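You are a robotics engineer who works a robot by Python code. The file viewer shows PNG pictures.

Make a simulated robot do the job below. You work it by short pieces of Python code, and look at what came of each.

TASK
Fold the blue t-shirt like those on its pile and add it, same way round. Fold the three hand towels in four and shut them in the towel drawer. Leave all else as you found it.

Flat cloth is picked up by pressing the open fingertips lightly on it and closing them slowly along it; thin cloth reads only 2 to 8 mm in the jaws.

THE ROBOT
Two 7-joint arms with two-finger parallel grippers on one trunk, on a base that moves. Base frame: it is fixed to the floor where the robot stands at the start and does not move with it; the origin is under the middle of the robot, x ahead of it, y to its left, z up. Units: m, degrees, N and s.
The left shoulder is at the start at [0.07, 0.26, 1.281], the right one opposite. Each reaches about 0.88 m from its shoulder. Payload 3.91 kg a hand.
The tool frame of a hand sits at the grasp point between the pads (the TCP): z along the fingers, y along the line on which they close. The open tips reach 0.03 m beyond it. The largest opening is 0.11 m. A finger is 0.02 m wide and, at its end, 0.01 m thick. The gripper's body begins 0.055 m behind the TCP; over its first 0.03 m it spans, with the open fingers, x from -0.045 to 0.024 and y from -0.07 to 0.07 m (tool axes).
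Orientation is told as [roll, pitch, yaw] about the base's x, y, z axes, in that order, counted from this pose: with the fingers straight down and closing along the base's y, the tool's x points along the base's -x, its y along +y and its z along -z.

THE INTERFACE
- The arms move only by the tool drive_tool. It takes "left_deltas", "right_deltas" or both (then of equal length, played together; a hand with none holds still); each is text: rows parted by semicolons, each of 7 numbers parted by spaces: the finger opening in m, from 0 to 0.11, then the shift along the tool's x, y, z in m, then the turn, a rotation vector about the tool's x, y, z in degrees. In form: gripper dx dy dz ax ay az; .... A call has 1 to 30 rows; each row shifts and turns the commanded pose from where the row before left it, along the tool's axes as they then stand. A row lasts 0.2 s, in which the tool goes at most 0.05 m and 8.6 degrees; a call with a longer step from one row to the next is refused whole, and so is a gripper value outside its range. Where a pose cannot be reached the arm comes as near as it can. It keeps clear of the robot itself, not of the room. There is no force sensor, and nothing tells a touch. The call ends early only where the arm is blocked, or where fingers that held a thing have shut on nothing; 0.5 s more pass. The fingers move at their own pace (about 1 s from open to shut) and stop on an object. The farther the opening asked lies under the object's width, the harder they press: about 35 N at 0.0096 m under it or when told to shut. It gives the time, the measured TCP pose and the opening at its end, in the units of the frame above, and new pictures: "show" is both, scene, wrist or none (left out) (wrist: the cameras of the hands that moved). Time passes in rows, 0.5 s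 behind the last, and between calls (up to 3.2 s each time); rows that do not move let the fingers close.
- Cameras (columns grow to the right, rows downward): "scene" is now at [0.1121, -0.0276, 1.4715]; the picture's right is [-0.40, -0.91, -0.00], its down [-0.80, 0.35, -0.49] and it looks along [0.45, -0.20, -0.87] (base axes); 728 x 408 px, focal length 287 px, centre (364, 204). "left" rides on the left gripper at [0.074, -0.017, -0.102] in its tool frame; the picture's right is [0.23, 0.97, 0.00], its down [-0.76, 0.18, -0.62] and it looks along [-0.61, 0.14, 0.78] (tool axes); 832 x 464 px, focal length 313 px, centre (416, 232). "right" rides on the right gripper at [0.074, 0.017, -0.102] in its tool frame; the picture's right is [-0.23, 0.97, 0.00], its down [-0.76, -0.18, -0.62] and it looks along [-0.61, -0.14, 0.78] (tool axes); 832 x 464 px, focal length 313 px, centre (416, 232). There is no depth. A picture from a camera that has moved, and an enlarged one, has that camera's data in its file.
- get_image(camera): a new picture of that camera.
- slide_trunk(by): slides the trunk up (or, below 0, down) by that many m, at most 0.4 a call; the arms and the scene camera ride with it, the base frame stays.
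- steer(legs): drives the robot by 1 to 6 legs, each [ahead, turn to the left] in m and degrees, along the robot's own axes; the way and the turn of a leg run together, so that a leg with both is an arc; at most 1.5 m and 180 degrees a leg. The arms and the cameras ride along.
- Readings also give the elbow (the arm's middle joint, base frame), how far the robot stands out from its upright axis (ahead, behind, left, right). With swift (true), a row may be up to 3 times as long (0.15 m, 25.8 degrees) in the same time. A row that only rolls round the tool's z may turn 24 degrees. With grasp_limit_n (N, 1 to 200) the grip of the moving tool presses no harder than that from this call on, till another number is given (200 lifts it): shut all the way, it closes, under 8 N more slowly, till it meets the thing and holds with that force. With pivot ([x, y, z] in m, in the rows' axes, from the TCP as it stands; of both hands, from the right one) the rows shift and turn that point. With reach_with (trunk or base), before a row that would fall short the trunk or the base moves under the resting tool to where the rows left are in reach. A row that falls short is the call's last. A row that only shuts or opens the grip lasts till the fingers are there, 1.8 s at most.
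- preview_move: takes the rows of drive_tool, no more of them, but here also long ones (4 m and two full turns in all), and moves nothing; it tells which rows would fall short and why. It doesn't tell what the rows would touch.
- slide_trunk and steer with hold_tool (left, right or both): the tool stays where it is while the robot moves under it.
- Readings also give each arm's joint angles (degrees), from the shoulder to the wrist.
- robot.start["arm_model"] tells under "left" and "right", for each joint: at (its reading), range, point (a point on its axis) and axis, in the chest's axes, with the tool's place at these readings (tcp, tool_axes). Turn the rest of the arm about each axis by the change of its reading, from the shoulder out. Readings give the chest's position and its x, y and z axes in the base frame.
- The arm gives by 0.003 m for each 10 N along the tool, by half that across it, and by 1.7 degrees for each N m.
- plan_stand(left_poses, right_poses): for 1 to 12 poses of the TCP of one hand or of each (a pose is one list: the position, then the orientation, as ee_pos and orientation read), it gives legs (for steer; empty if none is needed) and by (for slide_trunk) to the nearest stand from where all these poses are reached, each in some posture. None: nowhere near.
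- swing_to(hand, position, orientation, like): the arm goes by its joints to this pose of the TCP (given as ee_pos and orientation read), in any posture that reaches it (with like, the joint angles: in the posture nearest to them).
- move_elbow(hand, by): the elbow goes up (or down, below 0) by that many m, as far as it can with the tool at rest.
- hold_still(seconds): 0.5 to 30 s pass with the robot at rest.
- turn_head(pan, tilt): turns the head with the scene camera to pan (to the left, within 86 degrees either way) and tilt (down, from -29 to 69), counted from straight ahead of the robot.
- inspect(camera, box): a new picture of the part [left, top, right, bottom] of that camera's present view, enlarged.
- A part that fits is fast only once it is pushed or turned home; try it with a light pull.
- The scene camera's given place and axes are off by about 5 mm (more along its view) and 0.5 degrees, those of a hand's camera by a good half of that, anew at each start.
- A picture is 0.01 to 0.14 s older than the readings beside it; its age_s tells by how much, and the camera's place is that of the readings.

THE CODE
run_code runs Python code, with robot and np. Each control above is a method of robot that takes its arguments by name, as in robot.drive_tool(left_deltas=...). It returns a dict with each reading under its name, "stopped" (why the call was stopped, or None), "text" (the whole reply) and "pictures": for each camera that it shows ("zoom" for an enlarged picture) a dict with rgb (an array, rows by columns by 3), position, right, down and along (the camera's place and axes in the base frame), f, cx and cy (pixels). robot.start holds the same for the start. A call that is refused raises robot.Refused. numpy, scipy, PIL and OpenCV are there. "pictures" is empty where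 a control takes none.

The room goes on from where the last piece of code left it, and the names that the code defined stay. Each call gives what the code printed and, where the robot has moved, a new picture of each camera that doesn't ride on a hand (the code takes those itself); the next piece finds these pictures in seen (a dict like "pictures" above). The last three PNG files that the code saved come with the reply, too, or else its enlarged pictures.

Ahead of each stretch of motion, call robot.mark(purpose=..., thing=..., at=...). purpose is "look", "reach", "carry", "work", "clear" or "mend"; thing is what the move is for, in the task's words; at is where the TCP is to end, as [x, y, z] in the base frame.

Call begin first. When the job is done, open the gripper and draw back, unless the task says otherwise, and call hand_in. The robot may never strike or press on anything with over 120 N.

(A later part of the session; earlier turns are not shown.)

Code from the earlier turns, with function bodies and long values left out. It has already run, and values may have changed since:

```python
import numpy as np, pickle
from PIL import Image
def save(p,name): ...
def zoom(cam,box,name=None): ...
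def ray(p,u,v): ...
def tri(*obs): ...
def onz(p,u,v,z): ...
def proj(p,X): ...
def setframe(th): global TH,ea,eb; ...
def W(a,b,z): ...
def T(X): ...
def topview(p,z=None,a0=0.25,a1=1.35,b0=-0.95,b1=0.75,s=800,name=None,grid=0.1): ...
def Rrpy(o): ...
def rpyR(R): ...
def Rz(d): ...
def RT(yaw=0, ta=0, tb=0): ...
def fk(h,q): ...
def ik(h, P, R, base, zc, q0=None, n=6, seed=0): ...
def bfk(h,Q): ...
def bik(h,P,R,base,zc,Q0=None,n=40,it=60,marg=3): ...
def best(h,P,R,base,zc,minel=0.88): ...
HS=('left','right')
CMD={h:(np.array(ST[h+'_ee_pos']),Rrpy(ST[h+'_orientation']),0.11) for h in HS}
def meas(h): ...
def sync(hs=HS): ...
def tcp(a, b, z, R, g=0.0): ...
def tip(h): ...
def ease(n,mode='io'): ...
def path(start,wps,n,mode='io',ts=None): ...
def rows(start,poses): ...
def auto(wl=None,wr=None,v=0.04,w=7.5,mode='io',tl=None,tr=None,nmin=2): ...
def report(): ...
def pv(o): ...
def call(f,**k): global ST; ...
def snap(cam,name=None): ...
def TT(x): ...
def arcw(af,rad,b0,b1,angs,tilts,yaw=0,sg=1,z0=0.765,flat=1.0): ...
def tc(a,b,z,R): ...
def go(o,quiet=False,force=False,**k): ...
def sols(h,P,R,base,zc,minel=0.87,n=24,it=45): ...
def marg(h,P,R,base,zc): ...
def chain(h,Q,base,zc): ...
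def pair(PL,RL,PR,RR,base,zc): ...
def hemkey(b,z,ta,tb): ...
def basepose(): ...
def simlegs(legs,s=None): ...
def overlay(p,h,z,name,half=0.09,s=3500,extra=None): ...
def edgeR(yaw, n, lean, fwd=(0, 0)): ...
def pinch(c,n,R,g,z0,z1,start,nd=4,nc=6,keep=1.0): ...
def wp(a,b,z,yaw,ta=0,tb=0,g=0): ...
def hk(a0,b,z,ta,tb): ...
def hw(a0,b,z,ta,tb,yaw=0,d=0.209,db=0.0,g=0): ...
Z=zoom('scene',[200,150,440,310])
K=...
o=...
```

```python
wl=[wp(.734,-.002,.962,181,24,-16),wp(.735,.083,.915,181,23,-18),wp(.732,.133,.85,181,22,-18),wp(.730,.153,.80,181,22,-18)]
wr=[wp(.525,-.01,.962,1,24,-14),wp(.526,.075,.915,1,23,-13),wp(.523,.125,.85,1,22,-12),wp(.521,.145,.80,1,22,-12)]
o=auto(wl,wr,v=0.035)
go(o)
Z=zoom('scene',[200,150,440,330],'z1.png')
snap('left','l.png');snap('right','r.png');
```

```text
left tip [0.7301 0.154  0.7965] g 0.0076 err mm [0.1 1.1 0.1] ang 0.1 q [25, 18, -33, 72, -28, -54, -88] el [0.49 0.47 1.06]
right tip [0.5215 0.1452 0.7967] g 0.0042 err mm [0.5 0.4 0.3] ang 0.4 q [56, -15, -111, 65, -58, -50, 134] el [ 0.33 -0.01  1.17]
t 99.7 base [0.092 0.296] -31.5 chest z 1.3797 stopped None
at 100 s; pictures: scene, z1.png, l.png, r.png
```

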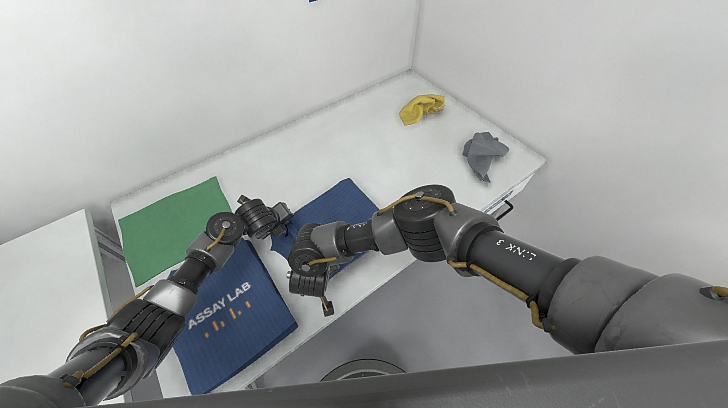

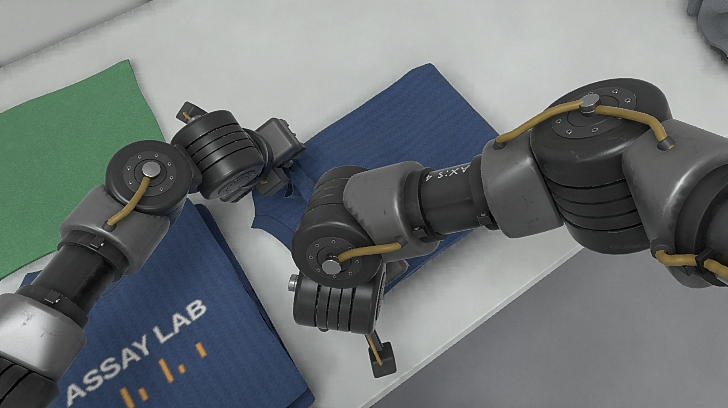

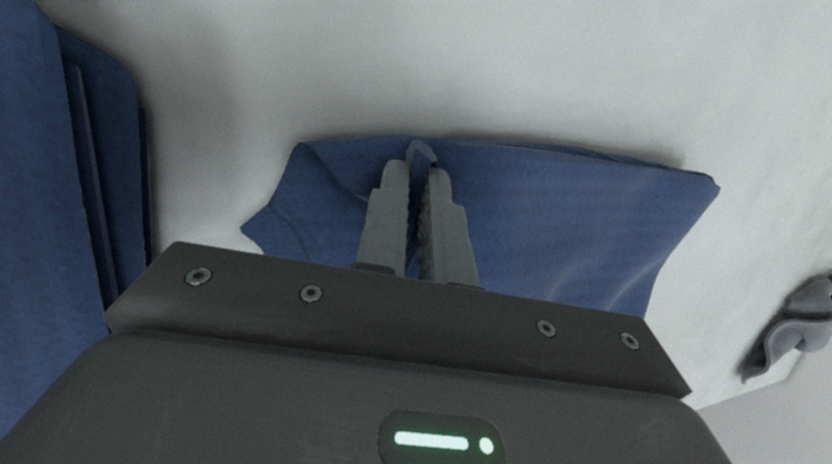

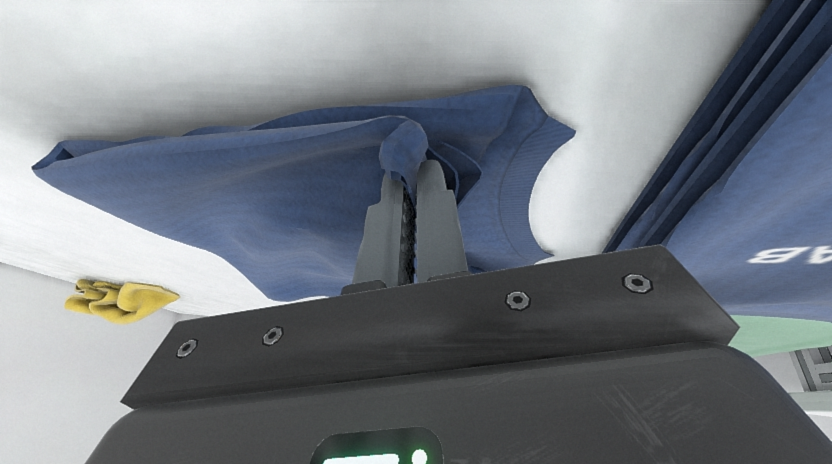

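```python
L=snap('left');R=snap('right')
topview(Z,z=0.77,a0=0.42,a1=0.88,b0=-0.25,b1=0.32,s=1800,name='t1.png',grid=0.05)
print('far fold corner',TT(tri((L,719,187),(Z,431,64))),'near fold',[T(onz(R,33,168,z)).round(3) for z in (.77,.78)])
print('far shoulder',T(onz(L,300,142,.766)).round(3),'near shoulder',T(onz(R,527,86,.766)).round(3),'collar tips',T(onz(L,241,229,.762)).round(3),T(onz(R,575,131,.762)).round(3))
zoom('right',[330,70,600,260],'z1.png');
```

```text
far fold corner (array([ 0.7551, -0.123 ,  0.796 ]), [0.0006, 0.0006]) near fold [array([ 0.52 , -0.176,  0.77 ]), array([ 0.51 , -0.145,  0.78 ])]
far shoulder [0.739 0.205 0.766] near shoulder [0.5   0.195 0.766] collar tips [0.69  0.231 0.762] [0.533 0.22  0.762]
at 100 s; pictures: t1.png, z1.png
```

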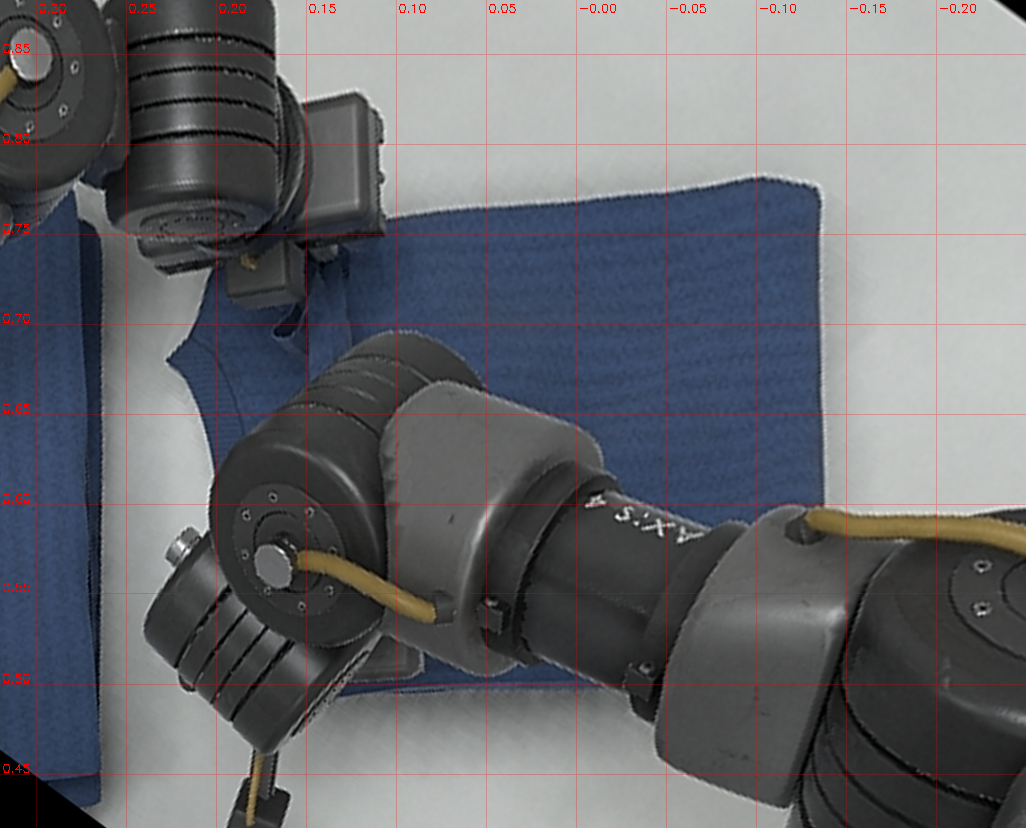

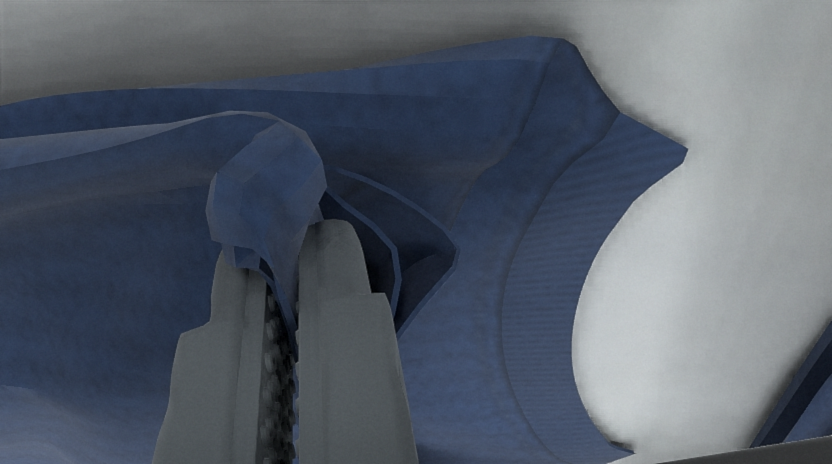

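```python
pl=path(CMD['left'],[wp(.730,.161,.782,181,22,-17)],3); pr=path(CMD['right'],[wp(.521,.152,.782,1,22,-12)],3)
pl+=path(pl[-1],[wp(.730,.172,.780,181,22,-11,g=.028)],2,'lin'); pr+=path(pr[-1],[wp(.521,.165,.780,1,22,-7,g=.028)],2,'lin')
pl+=path(pl[-1],[wp(.730,.212,.779,181,21,-5,g=.028),wp(.725,.205,.815,181,20,-8,g=.058)],7,ts=[0,.55,1]); pr+=path(pr[-1],[wp(.521,.205,.779,1,21,-2,g=.028),wp(.53,.192,.815,1,20,-5,g=.058)],7,ts=[0,.55,1])
robot.mark(purpose='clear',thing='the blue t-shirt (hem laid down)',at=pr[-1][0].round(3).tolist())
go({'left':pl,'right':pr})
Z=zoom('scene',[200,150,440,330],'z1.png')
L=snap('left','l.png');R=snap('right','r.png');
```

```text
left tip [0.7252 0.204  0.8116] g 0.0578 err mm [ 0.2 -1.1 -0. ] ang 0.3 q [23, 18, -24, 78, -40, -69, -86] el [0.49 0.48 1.06]
right tip [0.5299 0.1915 0.8116] g 0.0585 err mm [-0.1 -0.5  0. ] ang 0.2 q [56, -17, -108, 65, -57, -44, 132] el [0.34 0.   1.18]
t 102.9 base [0.092 0.296] -31.5 chest z 1.3789 stopped None
at 103 s; pictures: scene, z1.png, l.png, r.png
```

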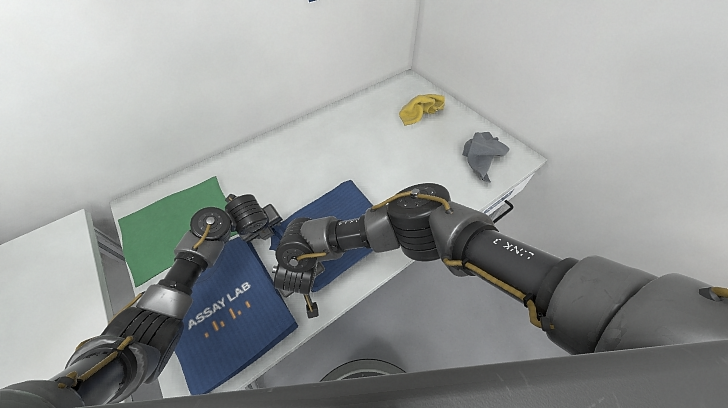

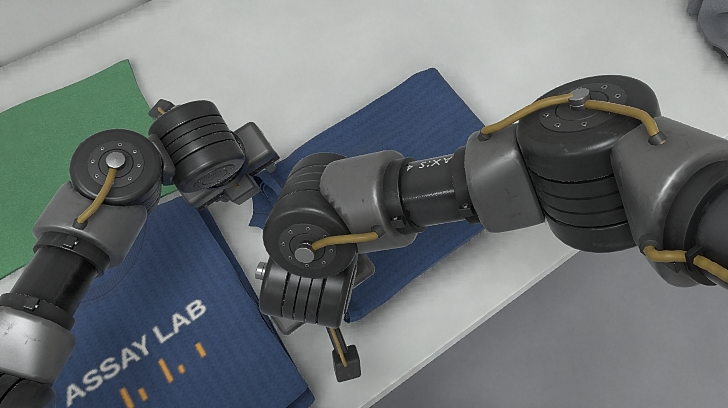

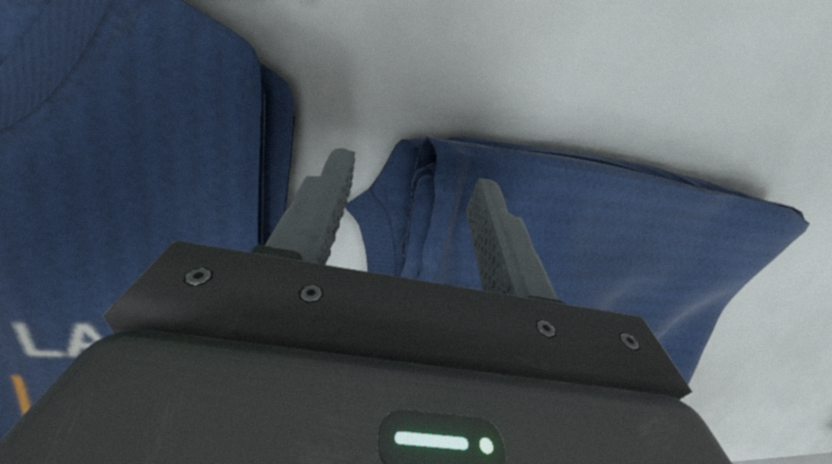

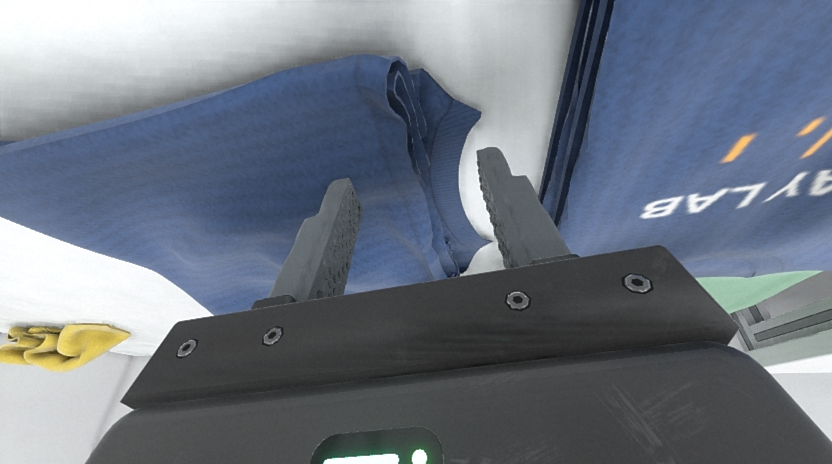

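```python
ZL=zoom('left',[280,90,600,280],'z1.png');ZR=zoom('right',[280,20,600,200],'z2.png')
a=topview(ZL,z=0.766,a0=0.64,a1=0.80,b0=0.10,b1=0.28,s=3500,grid=0.02)
b=topview(ZR,z=0.766,a0=0.46,a1=0.62,b0=0.10,b1=0.28,s=3500,grid=0.02)
Image.fromarray(np.concatenate([a[:559,:629],b[:559,:629]],1)).save('t1.png')
```

```text
at 103 s; pictures: z1.png, z2.png, t1.png
```

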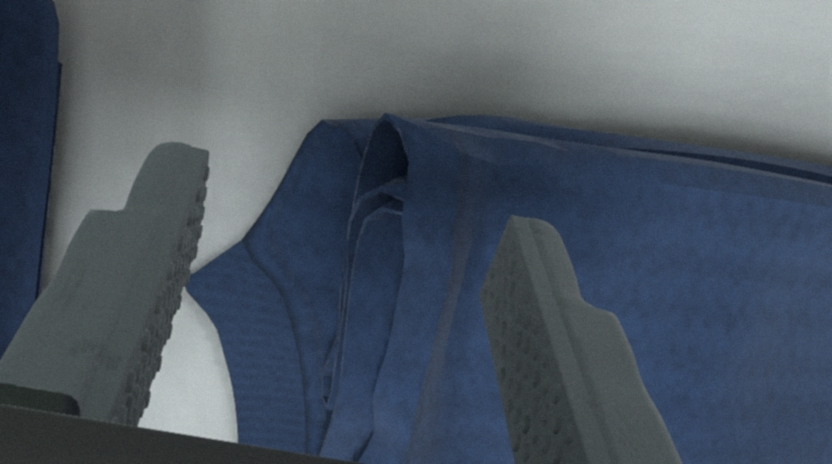

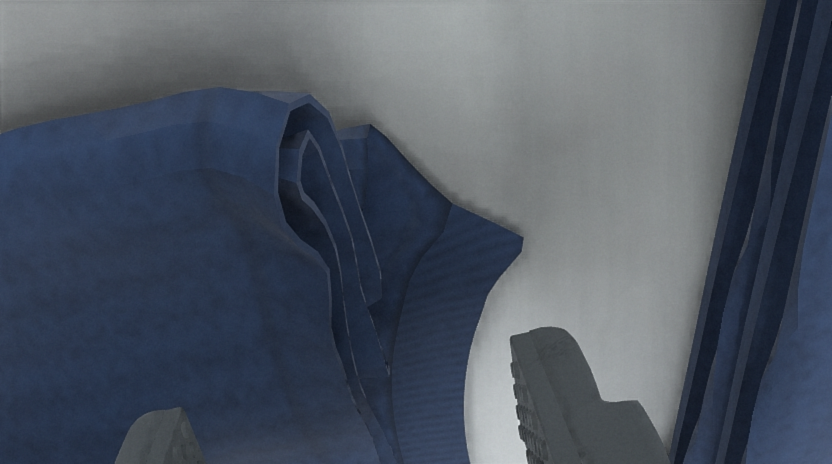

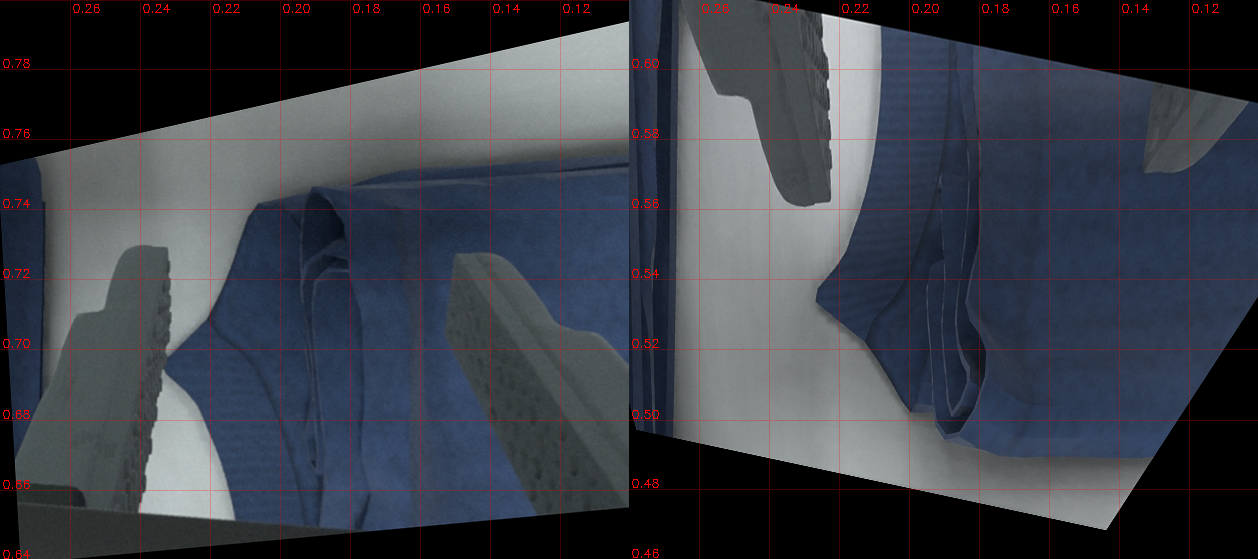

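```python
def pk(a,z,ta,tb,bc=0.40,rot=2.0):
    u=np.array([-np.sin(np.radians(rot)),np.cos(np.radians(rot))])*0.1035
    l=wp(a+u[0],bc+u[1],z,270+rot,ta,tb); r=wp(a-u[0],bc-u[1],z,90+rot,ta,tb); return l,r
for base in [(0.09,0.296,10),(0.02,0.31,10),(0.02,0.31,0),(-0.02,0.32,5)]:
  for zc in (1.38,1.32):
    print(base,zc,[(lambda k:pair(k[0][0],k[0][1],k[1][0],k[1][1],base,zc))(pk(*x)) for x in [(.45,1.11,45,10),(.55,1.04,40,10),(.66,.94,30,10),(.715,.82,20,10),(.78,.82,20,5)]])
RL=RT(181,21,-12);RR=RT(1,21,-12)
def pinch2(a,bi,g,R,start):
    p=path(start,[(tc(a,bi+g/2,0.7625+g/2*0.208,R),R,g)],4,'o')
    q=path(p[-1],[(tc(a,bi+.02,0.7665,R),R,0.04)],5,'lin'); q+=path(q[-1],[(tc(a,bi+.006,0.766,R),R,0.0)],5,'lin'); return p,q+[q[-1]]
pl,ql=pinch2(.731,.160,.072,RL,CMD['left']); pr,qr=pinch2(.524,.153,.078,RR,CMD['right'])
pv({'left':pl+ql,'right':pr+qr})
```

```text
(0.09, 0.296, 10) 1.38 [None, (8, 8, 8), (26, 27, 8), (25, 35, 8), (9, 26, 8)]
(0.09, 0.296, 10) 1.32 [None, (3, 3, 1), (16, 18, 8), (26, 23, 8), (20, 29, 8)]
(0.02, 0.31, 10) 1.38 [None, (14, 16, 8), (28, 27, 8), None, None]
(0.02, 0.31, 10) 1.32 [None, (4, 5, 8), (23, 21, 8), (16, 32, 8), None]
(0.02, 0.31, 0) 1.38 [None, (10, 20, 8), (28, 29, 8), (28, 6, 8), None]
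(0.02, 0.31, 0) 1.32 [None, (4, 9, 7), (18, 17, 8), (32, 17, 8), None]
(-0.02, 0.32, 5) 1.38 [(3, 3, 5), (15, 22, 8), (31, 32, 8), None, None]
(-0.02, 0.32, 5) 1.32 [None, (6, 12, 8), (25, 21, 8), (12, 17, 8), None]
right hand would fall short: row 3, 4 (row 3: the arm would meet the robot's body; short by 0.008 m and 1.0 degrees; another posture of the arm reaches the last pose; with reach_with the robot looks for a place from which the rows are in reach)
at 103 s; pictures: scene
```

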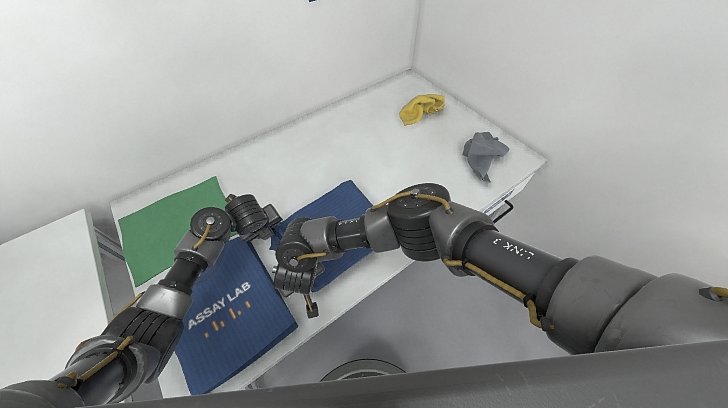

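```python
def pp(k,base,zc): return pair(k[0][0],k[0][1],k[1][0],k[1][1],base,zc)
for base in [(0.09,0.296,10),(0.03,0.32,5),(-0.02,0.33,5)]:
  for zc in (1.425,1.38,1.28):
    print(base,zc,[pp(pk(.455,1.10,ta,10),base,zc) for ta in (0,15,30,45,60,80)])
```

```text
(0.09, 0.296, 10) 1.425 [(9, 12, 8), (6, 5, 5), None, None, None, (8, 16, 8)]
(0.09, 0.296, 10) 1.38 [(13, 10, 8), (3, 3, 6), None, None, None, None]
(0.09, 0.296, 10) 1.28 [(14, 9, 8), None, None, None, None, None]
(0.03, 0.32, 5) 1.425 [(9, 14, 8), (7, 12, 7), (5, 3, 2), (3, 6, 8), (4, 3, 0), (13, 19, 7)]
(0.03, 0.32, 5) 1.38 [(12, 16, 8), (11, 12, 8), (3, 5, 3), None, None, (5, 11, 6)]
(0.03, 0.32, 5) 1.28 [(17, 21, 8), (11, 11, 8), None, None, None, None]
(-0.02, 0.33, 5) 1.425 [(6, 11, 8), (8, 12, 8), (4, 5, 4), (5, 12, 8), (6, 9, 6), (19, 22, 7)]
(-0.02, 0.33, 5) 1.38 [(8, 13, 8), (11, 14, 8), (11, 11, 5), (4, 6, 5), (6, 7, 8), (12, 14, 5)]
(-0.02, 0.33, 5) 1.28 [(12, 17, 8), (17, 19, 8), (11, 9, 7), (3, 3, 2), None, None]
at 103 s; pictures: none, as the robot has not moved
```

```python
for ta,tb in ((27,-11),(24,-10)):
    RR=RT(1,ta,tb)
    pr,qr=pinch2(.523,.153,.078,RR,CMD['right'])
    pv({'left':pl+ql,'right':pr+qr}); print(RR[2])
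```

```text
every row is in reach
[-0.44788804 -0.19165373 -0.87330702]
every row is in reach
[-0.40164611 -0.17564073 -0.89879405]
at 103 s; pictures: scene
```

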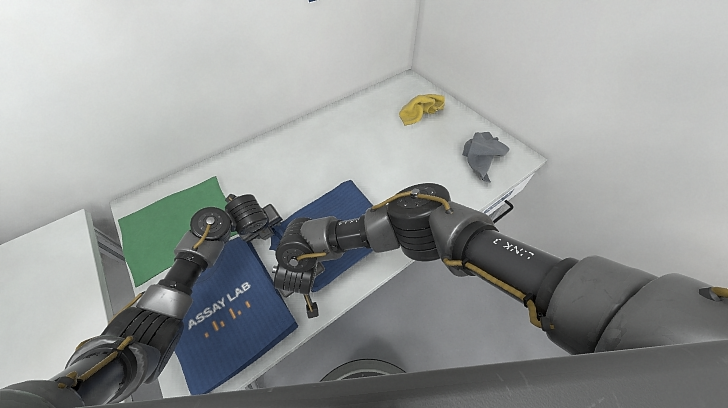

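```python
for k in range(len(pr)): pr[k]=(pr[k][0]-np.array([0,0,0.0008*(k+1)/len(pr)]),pr[k][1],pr[k][2])
robot.mark(purpose='reach',thing='the folded blue t-shirt (shoulder corners)',at=pr[-1][0].round(3).tolist())
go({'left':pl,'right':pr})
zoom('left',[250,70,590,260],'z1.png');zoom('right',[250,70,590,260],'z2.png');
```

```text
left tip [0.7307 0.1962 0.769 ] g 0.073 err mm [-0.4  0.   2.5] ang 0.4 q [24, 19, -33, 69, -28, -56, -90] el [0.49 0.48 1.06]
right tip [0.5231 0.1903 0.768 ] g 0.0775 err mm [ 0.  -1.7  2.2] ang 0.2 q [33, -10, -86, 64, -19, -69, 73] el [0.24 0.01 1.07]
t 105.2 base [0.092 0.296] -31.5 chest z 1.3792 stopped None
at 105 s; pictures: scene, z1.png, z2.png
```

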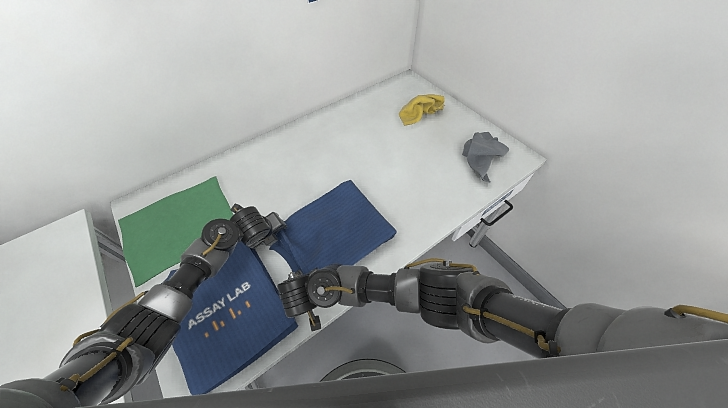

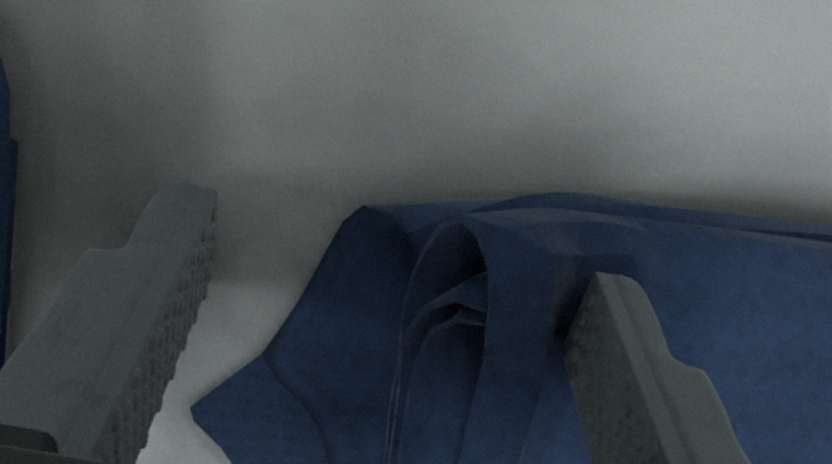

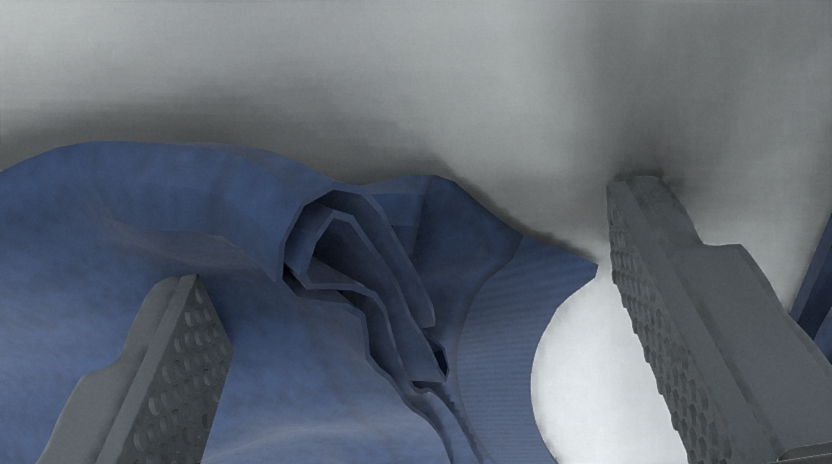

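```python
robot.mark(purpose='work',thing='the folded blue t-shirt (pinch all layers)',at=qr[-1][0].round(3).tolist())
go({'left':ql,'right':qr})
zoom('left',[250,70,590,260],'z1.png');zoom('right',[250,70,590,260],'z2.png');
```

```text
left tip [0.7309 0.1658 0.7668] g 0.0076 err mm [-0.4 -0.1  4.2] ang 0.7 q [27, 16, -36, 65, -24, -55, -91] el [0.5  0.46 1.06]
right tip [0.5232 0.1622 0.7664] g 0.008 err mm [0.1 3.2 4.4] ang 0.4 q [33, -6, -85, 66, -20, -68, 72] el [ 0.23 -0.01  1.07]
t 107.6 base [0.092 0.296] -31.5 chest z 1.3791 stopped None
at 108 s; pictures: scene, z1.png, z2.png
```

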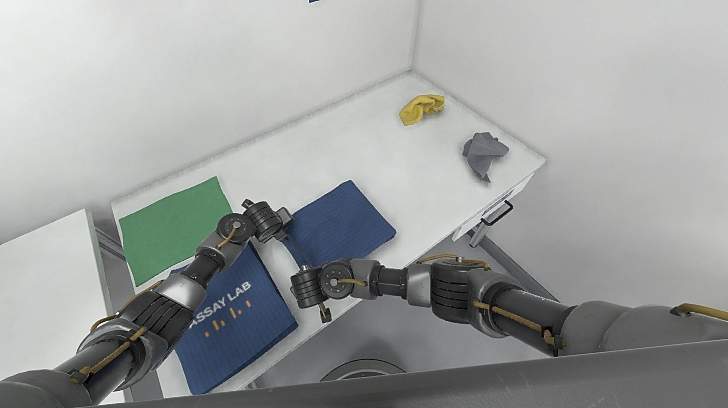

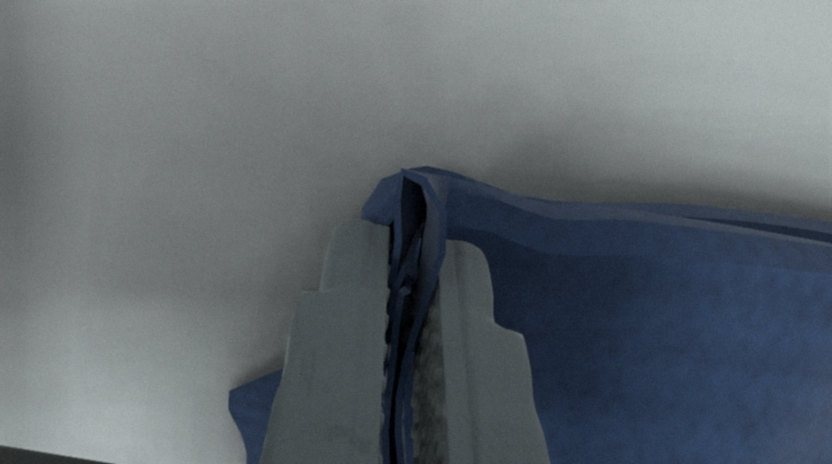

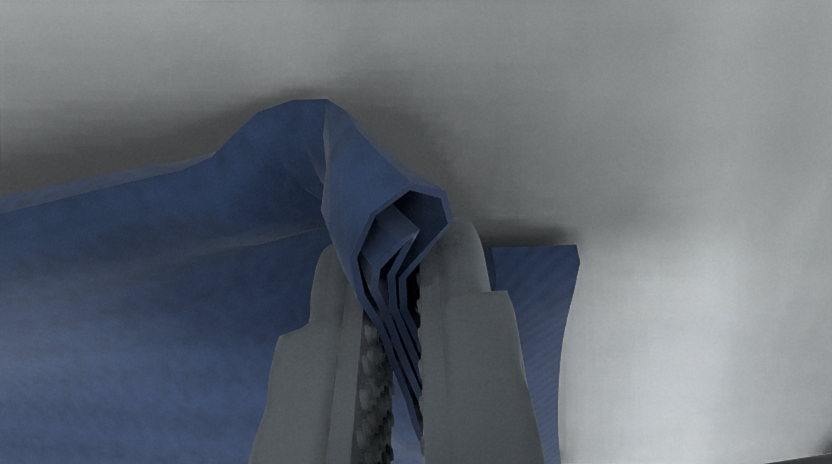

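```python
wl=[wp(.731,.158,.82,181,19,-10)]; wr=[wp(.524,.151,.82,1,21,-8)]
o=auto(wl,wr,v=0.02,mode='i')
robot.mark(purpose='carry',thing='the folded blue t-shirt (to its pile)',at=wp(.715,.30,.82,92,20,5)[0].round(3).tolist())
go(o)
zoom('left',[200,40,640,290],'z1.png');zoom('right',[200,40,640,290],'z2.png');zoom('scene',[230,190,370,320],'z3.png');
```

```text
left tip [0.7317 0.1584 0.8163] g 0.0072 err mm [ 0.8  0.3 -0.5] ang 0.2 q [28, 14, -26, 71, -37, -67, -88] el [0.5  0.44 1.06]
right tip [0.5243 0.1505 0.816 ] g 0.0076 err mm [ 0.2 -0.6 -0.4] ang 0.3 q [30, -5, -68, 76, -32, -77, 69] el [ 0.22 -0.01  1.06]
t 109.0 base [0.092 0.296] -31.5 chest z 1.3796 stopped None
at 109 s; pictures: scene, z1.png, z2.png, z3.png
```

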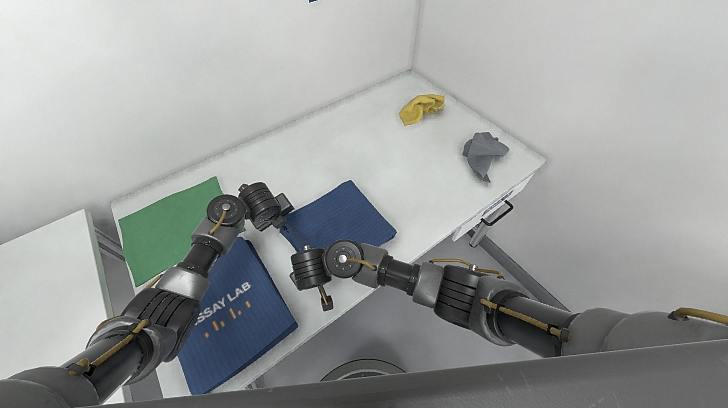

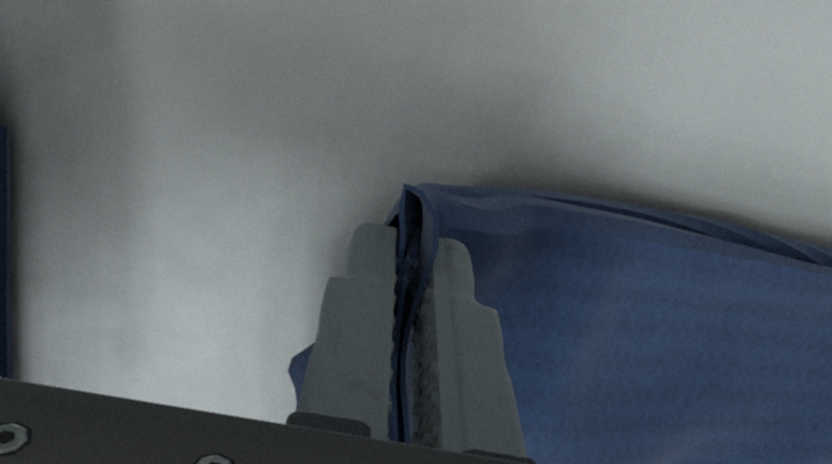

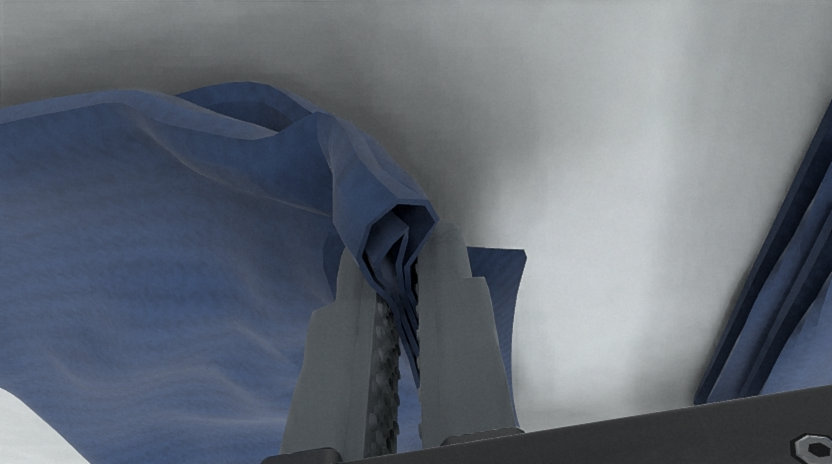

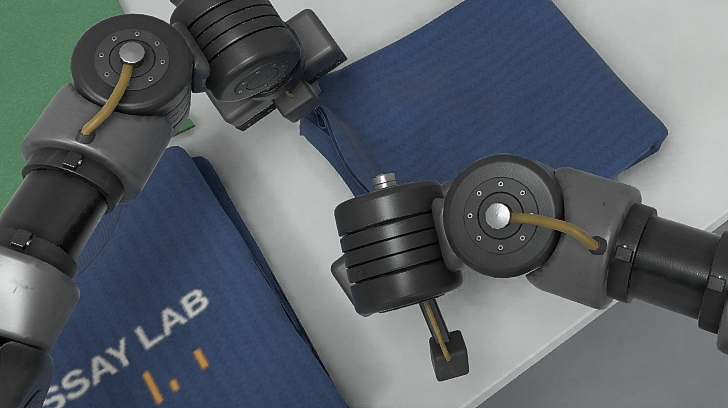

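```python
for ta,tb in ((5,0),(15,-5),(25,-10)):
    wl=[wp(.731,.13,.95,181,(19+ta)/2,(tb-10)/2),wp(.731,.11,1.12,181,ta,tb)]; wr=[wp(.524,.123,.95,1,(21+ta)/2,(tb-8)/2),wp(.524,.103,1.12,1,ta,tb)]
    o=auto(wl,wr,v=0.04); pv(o)
    print(best('left',*wl[-1][:2],basepose(),1.38),best('right',*wr[-1][:2],basepose(),1.38))
```

```text
every row is in reach
(7, [103, 12, -113, 68, -76, 14, -2], [0.63, 0.33, 1.45]) (12, [106, -7, -104, 93, -71, 10, 159], [0.36, -0.08, 1.47])
every row is in reach
(7, [101, 18, -105, 83, -77, -4, 7], [0.64, 0.37, 1.44]) (14, [109, -9, -107, 103, -69, -2, 169], [0.36, -0.07, 1.49])
right hand would fall short: row 8, 9, 10, 11 (row 8: joint 6 at its end (1 is at the shoulder); short by 0.005 m and 0.0 degrees; the last pose is in reach with the trunk moved by -0.2 m; with reach_with the robot looks for a place from which the rows are in reach)
(7, [99, 21, -102, 94, -77, -19, 15], [0.65, 0.38, 1.43]) None
at 109 s; pictures: scene
```

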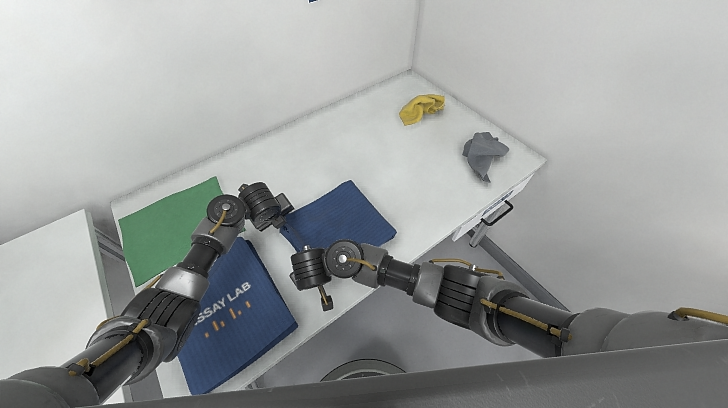

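```python
bp=basepose(); turn=6-bp[2]; c=W(bp[0],bp[1],0)
def back(w,ang): 
    Qz=Rz(-ang); return (c+Qz@(w[0]-c),Qz@w[1],w[2])
def pk2(ac,bc,z,rot,ta,tb,hw_=0.1035):
    u=np.array([-np.sin(np.radians(rot)),np.cos(np.radians(rot))])*hw_
    return wp(ac+u[0],bc+u[1],z,270+rot,ta,tb),wp(ac-u[0],bc-u[1],z,90+rot,ta,tb)
fin=pk2(.46,.393,1.13,2,4,4)
finb=[back(w,turn) for w in fin]
mid=pk2(.545,.135,1.13,-62,5,-2)
wl=[wp(.731,.13,.95,181,13,-6),wp(.728,.115,1.09,182,7,-2),mid[0],finb[0]]; wr=[wp(.524,.123,.95,1,14,-5),wp(.521,.108,1.09,2,7,-2),mid[1],finb[1]]
ts=[0,.22,.45,.73,1]
o=auto(wl,wr,v=0.04,tl=ts,tr=ts); print(len(o['left'])); pv(o)
d=[np.linalg.norm((l[0]+.03*l[1][:,2])-(r[0]+.03*r[1][:,2])) for l,r in zip(o['left'],o['right'])]; print(np.round(d,3))
```

```text
23
every row is in reach
[0.207 0.207 0.207 0.207 0.207 0.207 0.207 0.206 0.206 0.206 0.208 0.208
 0.206 0.206 0.206 0.207 0.207 0.207 0.207 0.207 0.207 0.207 0.207]
at 109 s; pictures: scene
```

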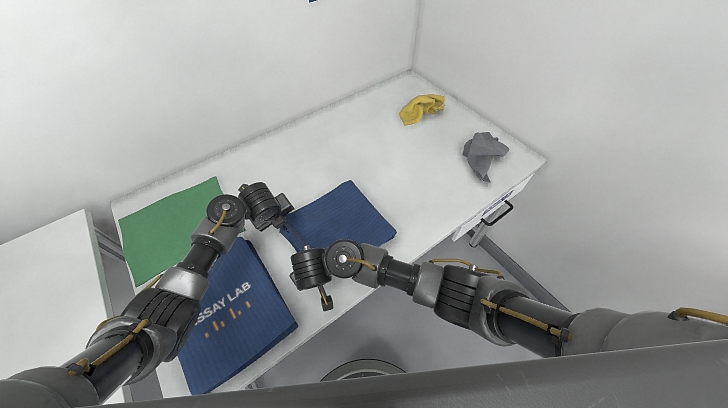

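```python
go(o)
snap('left','l.png');snap('right','r.png');
```

```text
left tip [0.5035 0.2335 1.129 ] g 0.0072 err mm [ 0.2  0.3 -0.4] ang 0.3 q [115, 18, -112, 138, -68, 4, 112] el [0.62 0.38 1.53]
right tip [0.3835 0.0649 1.1286] g 0.0072 err mm [ 0.5  0.2 -0.8] ang 0.2 q [112, 5, -105, 131, -65, 3, 129] el [ 0.32 -0.15  1.52]
t 117.8 base [0.092 0.296] -31.5 chest z 1.3795 stopped None
at 119 s; pictures: scene, l.png, r.png
```

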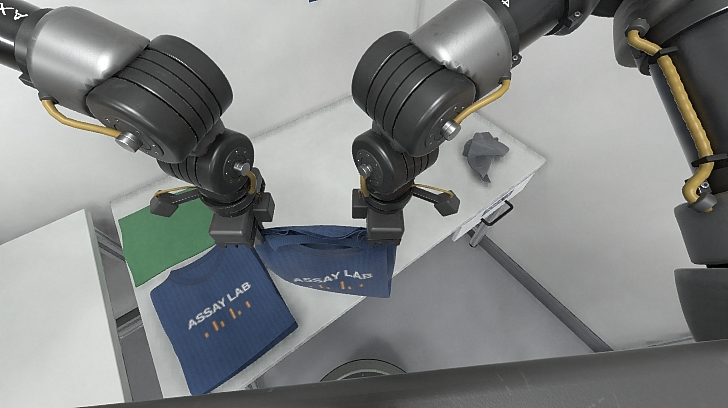

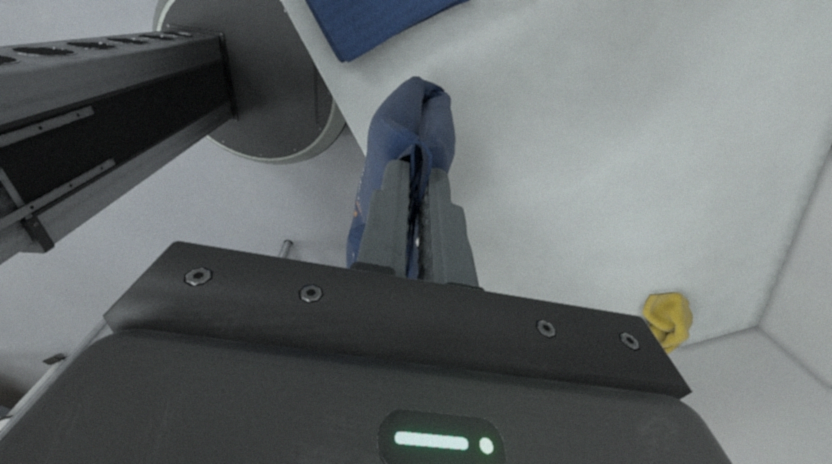

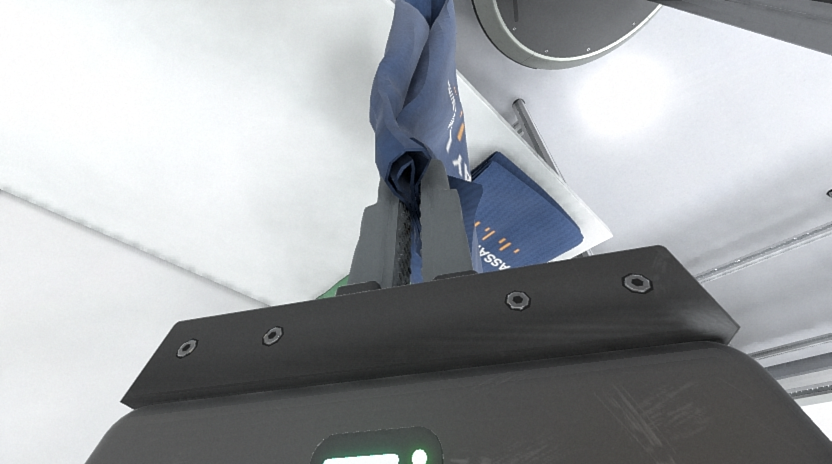

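```python
Zp=zoom('scene',[130,230,320,400]); topview(Zp,z=0.797,a0=0.38,a1=0.86,b0=0.2,b1=0.62,s=1800,name='t1.png',grid=0.05)
Zh=zoom('scene',[235,205,415,310],'z1.png'); L=snap('left')
print(TT(tri((L,420,78),(snap('scene'),283,283))))
```

```text
(array([0.5253, 0.233 , 0.8653]), [0.0096, 0.0096])
at 119 s; pictures: t1.png, z1.png
```

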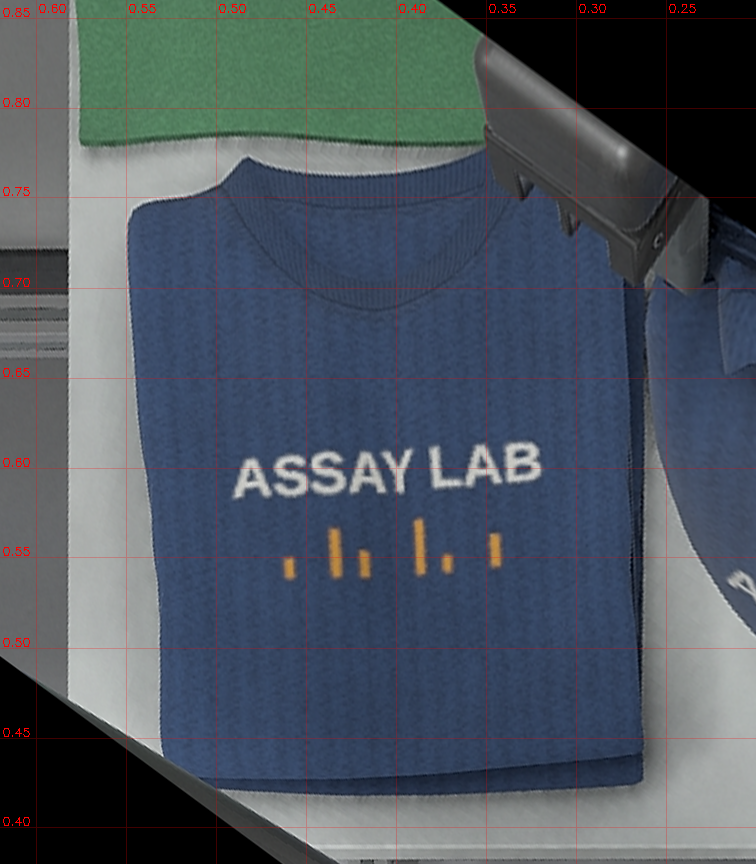

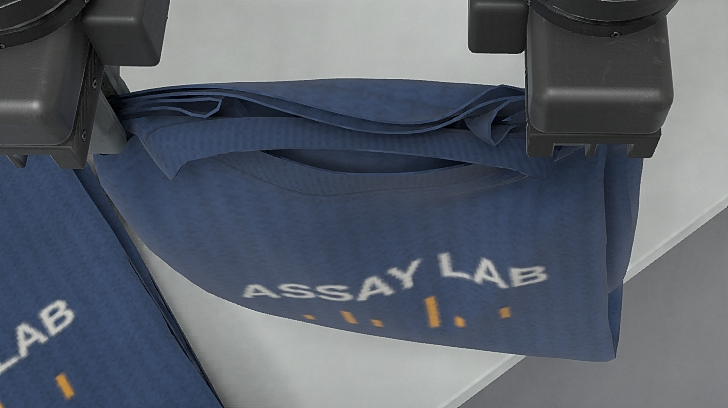

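```python
call(robot.steer,legs=[[0,float(turn)]])
Zh=zoom('scene',[230,190,460,350],'z1.png'); L=snap('left','l.png'); R=snap('right','r.png')
```

```text
left tip [0.4554 0.4977 1.1291] g 0.0068 err mm [0. 0. 0.] ang 0.0 q [115, 18, -112, 138, -68, 4, 112] el [0.46 0.69 1.53]
right tip [0.4637 0.2908 1.1289] g 0.0068 err mm [0. 0. 0.] ang 0.0 q [112, 5, -105, 131, -65, 3, 128] el [0.54 0.08 1.51]
t 121.8 base [0.092 0.296] 6.3 chest z 1.3795 stopped None
at 122 s; pictures: scene, z1.png, l.png, r.png
```

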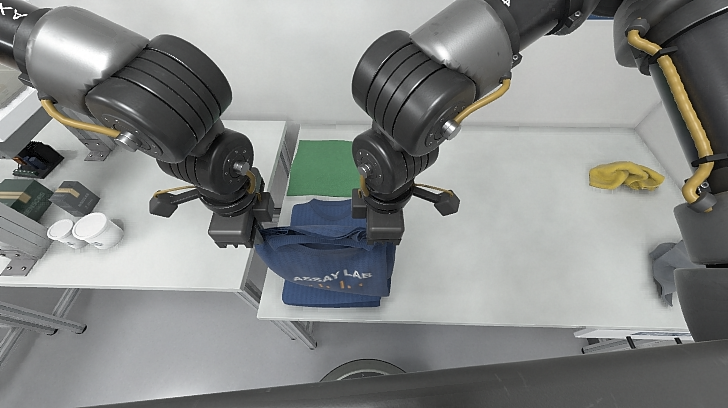

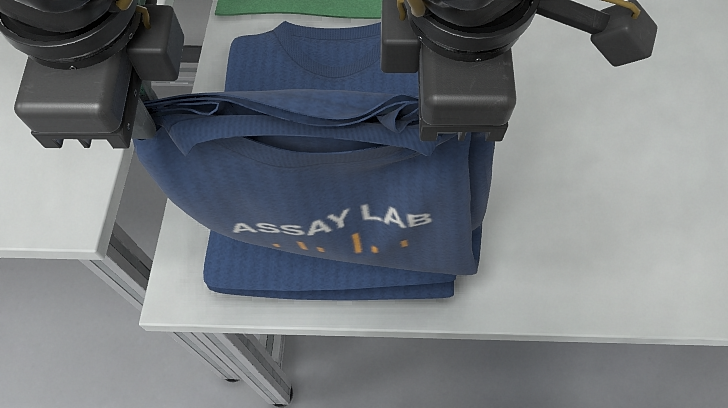

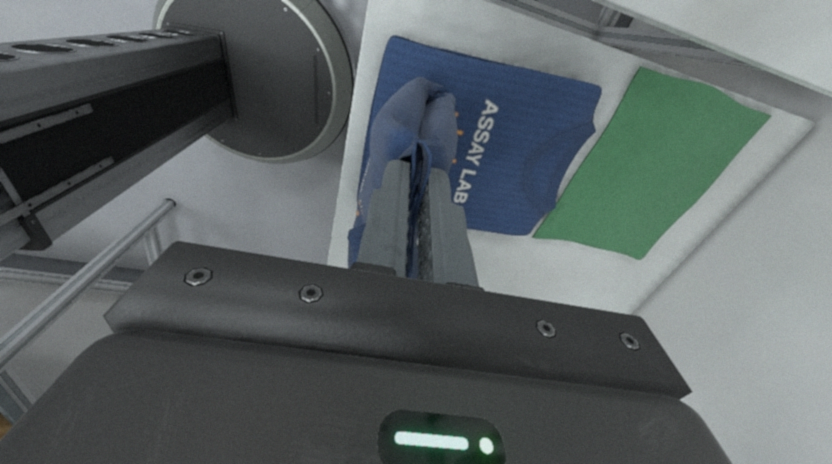

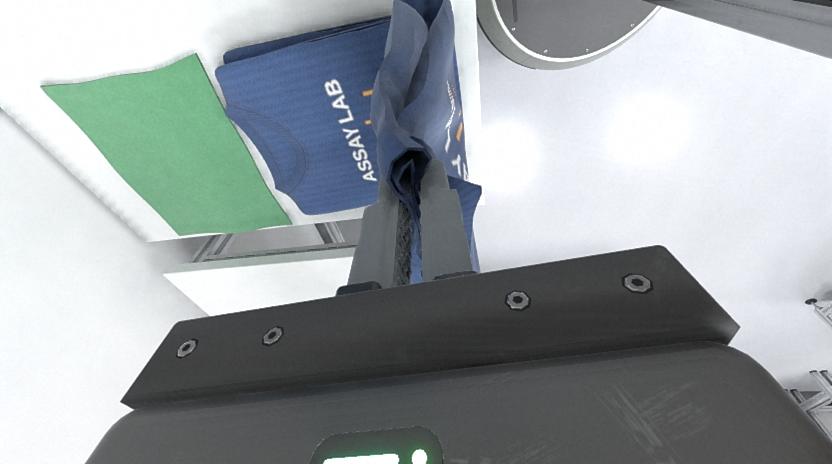

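```python
for z in (0.82,0.84,0.86,0.88):
    print(z,'right corner',T(onz(Zh,477,273,z)).round(3),'bottom mid',T(onz(Zh,330,260,z)).round(3),'| left cam',T(onz(L,420,78,z)).round(3),T(onz(L,440,88,z)).round(3),'| right cam',T(onz(R,425,0,z)).round(3))
zoom('left',[330,20,530,180],'z1.png');
```

```text
0.82 right corner [0.449 0.242 0.82 ] bottom mid [0.458 0.395 0.82 ] | left cam [0.487 0.501 0.82 ] [0.517 0.496 0.82 ] | right cam [0.462 0.255 0.82 ]
0.84 right corner [0.443 0.244 0.84 ] bottom mid [0.452 0.392 0.84 ] | left cam [0.485 0.503 0.84 ] [0.512 0.499 0.84 ] | right cam [0.461 0.253 0.84 ]
0.86 right corner [0.437 0.245 0.86 ] bottom mid [0.446 0.39  0.86 ] | left cam [0.482 0.506 0.86 ] [0.508 0.502 0.86 ] | right cam [0.46 0.25 0.86]
0.88 right corner [0.431 0.247 0.88 ] bottom mid [0.439 0.387 0.88 ] | left cam [0.479 0.509 0.88 ] [0.504 0.505 0.88 ] | right cam [0.459 0.248 0.88 ]
at 122 s; pictures: z1.png
```

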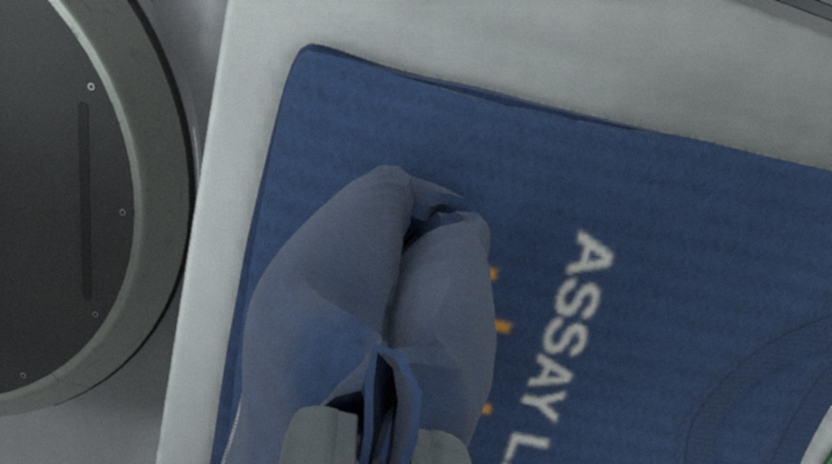

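```python
K=[pk2(.437,.416,1.10,8,2,2),pk2(.445,.417,1.072,8,3,2),pk2(.505,.417,1.03,6,5,1),pk2(.60,.416,.965,4,9,0),pk2(.678,.415,.895,3,12,0),pk2(.718,.415,.84,3,14,0)]
ts=[0,.12,.2,.38,.62,.84,1]
o=auto([k[0] for k in K],[k[1] for k in K],v=0.03,tl=ts,tr=ts); print(len(o['left'])); pv(o)
```

```text
23
every row is in reach
at 122 s; pictures: scene
```

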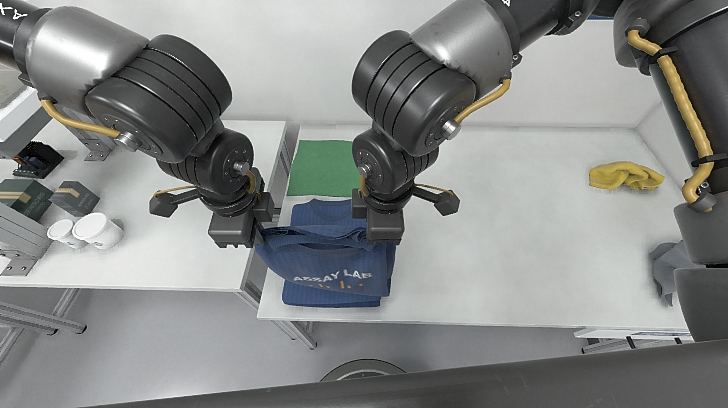

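```python
o1={h:o[h][:11] for h in HS}; o2={h:o[h][11:] for h in HS}
go(o1)
Zh=zoom('scene',[230,190,460,350],'z1.png'); topview(Zh,z=0.81,a0=0.36,a1=0.7,b0=0.18,b1=0.62,s=2000,name='t1.png',grid=0.05); L=snap('left','l.png')
```

```text
left tip [0.5306 0.5198 1.0065] g 0.0068 err mm [-0.4 -0.  -0.1] ang 0.1 q [97, 23, -119, 118, -64, -12, 90] el [0.48 0.72 1.41]
right tip [0.5493 0.314  1.0065] g 0.0068 err mm [-0.1  0.3 -0.1] ang 0.1 q [98, 0, -118, 106, -62, -6, 105] el [0.56 0.11 1.42]
t 125.3 base [0.092 0.296] 6.3 chest z 1.3791 stopped None
at 126 s; pictures: scene, z1.png, t1.png, l.png
```

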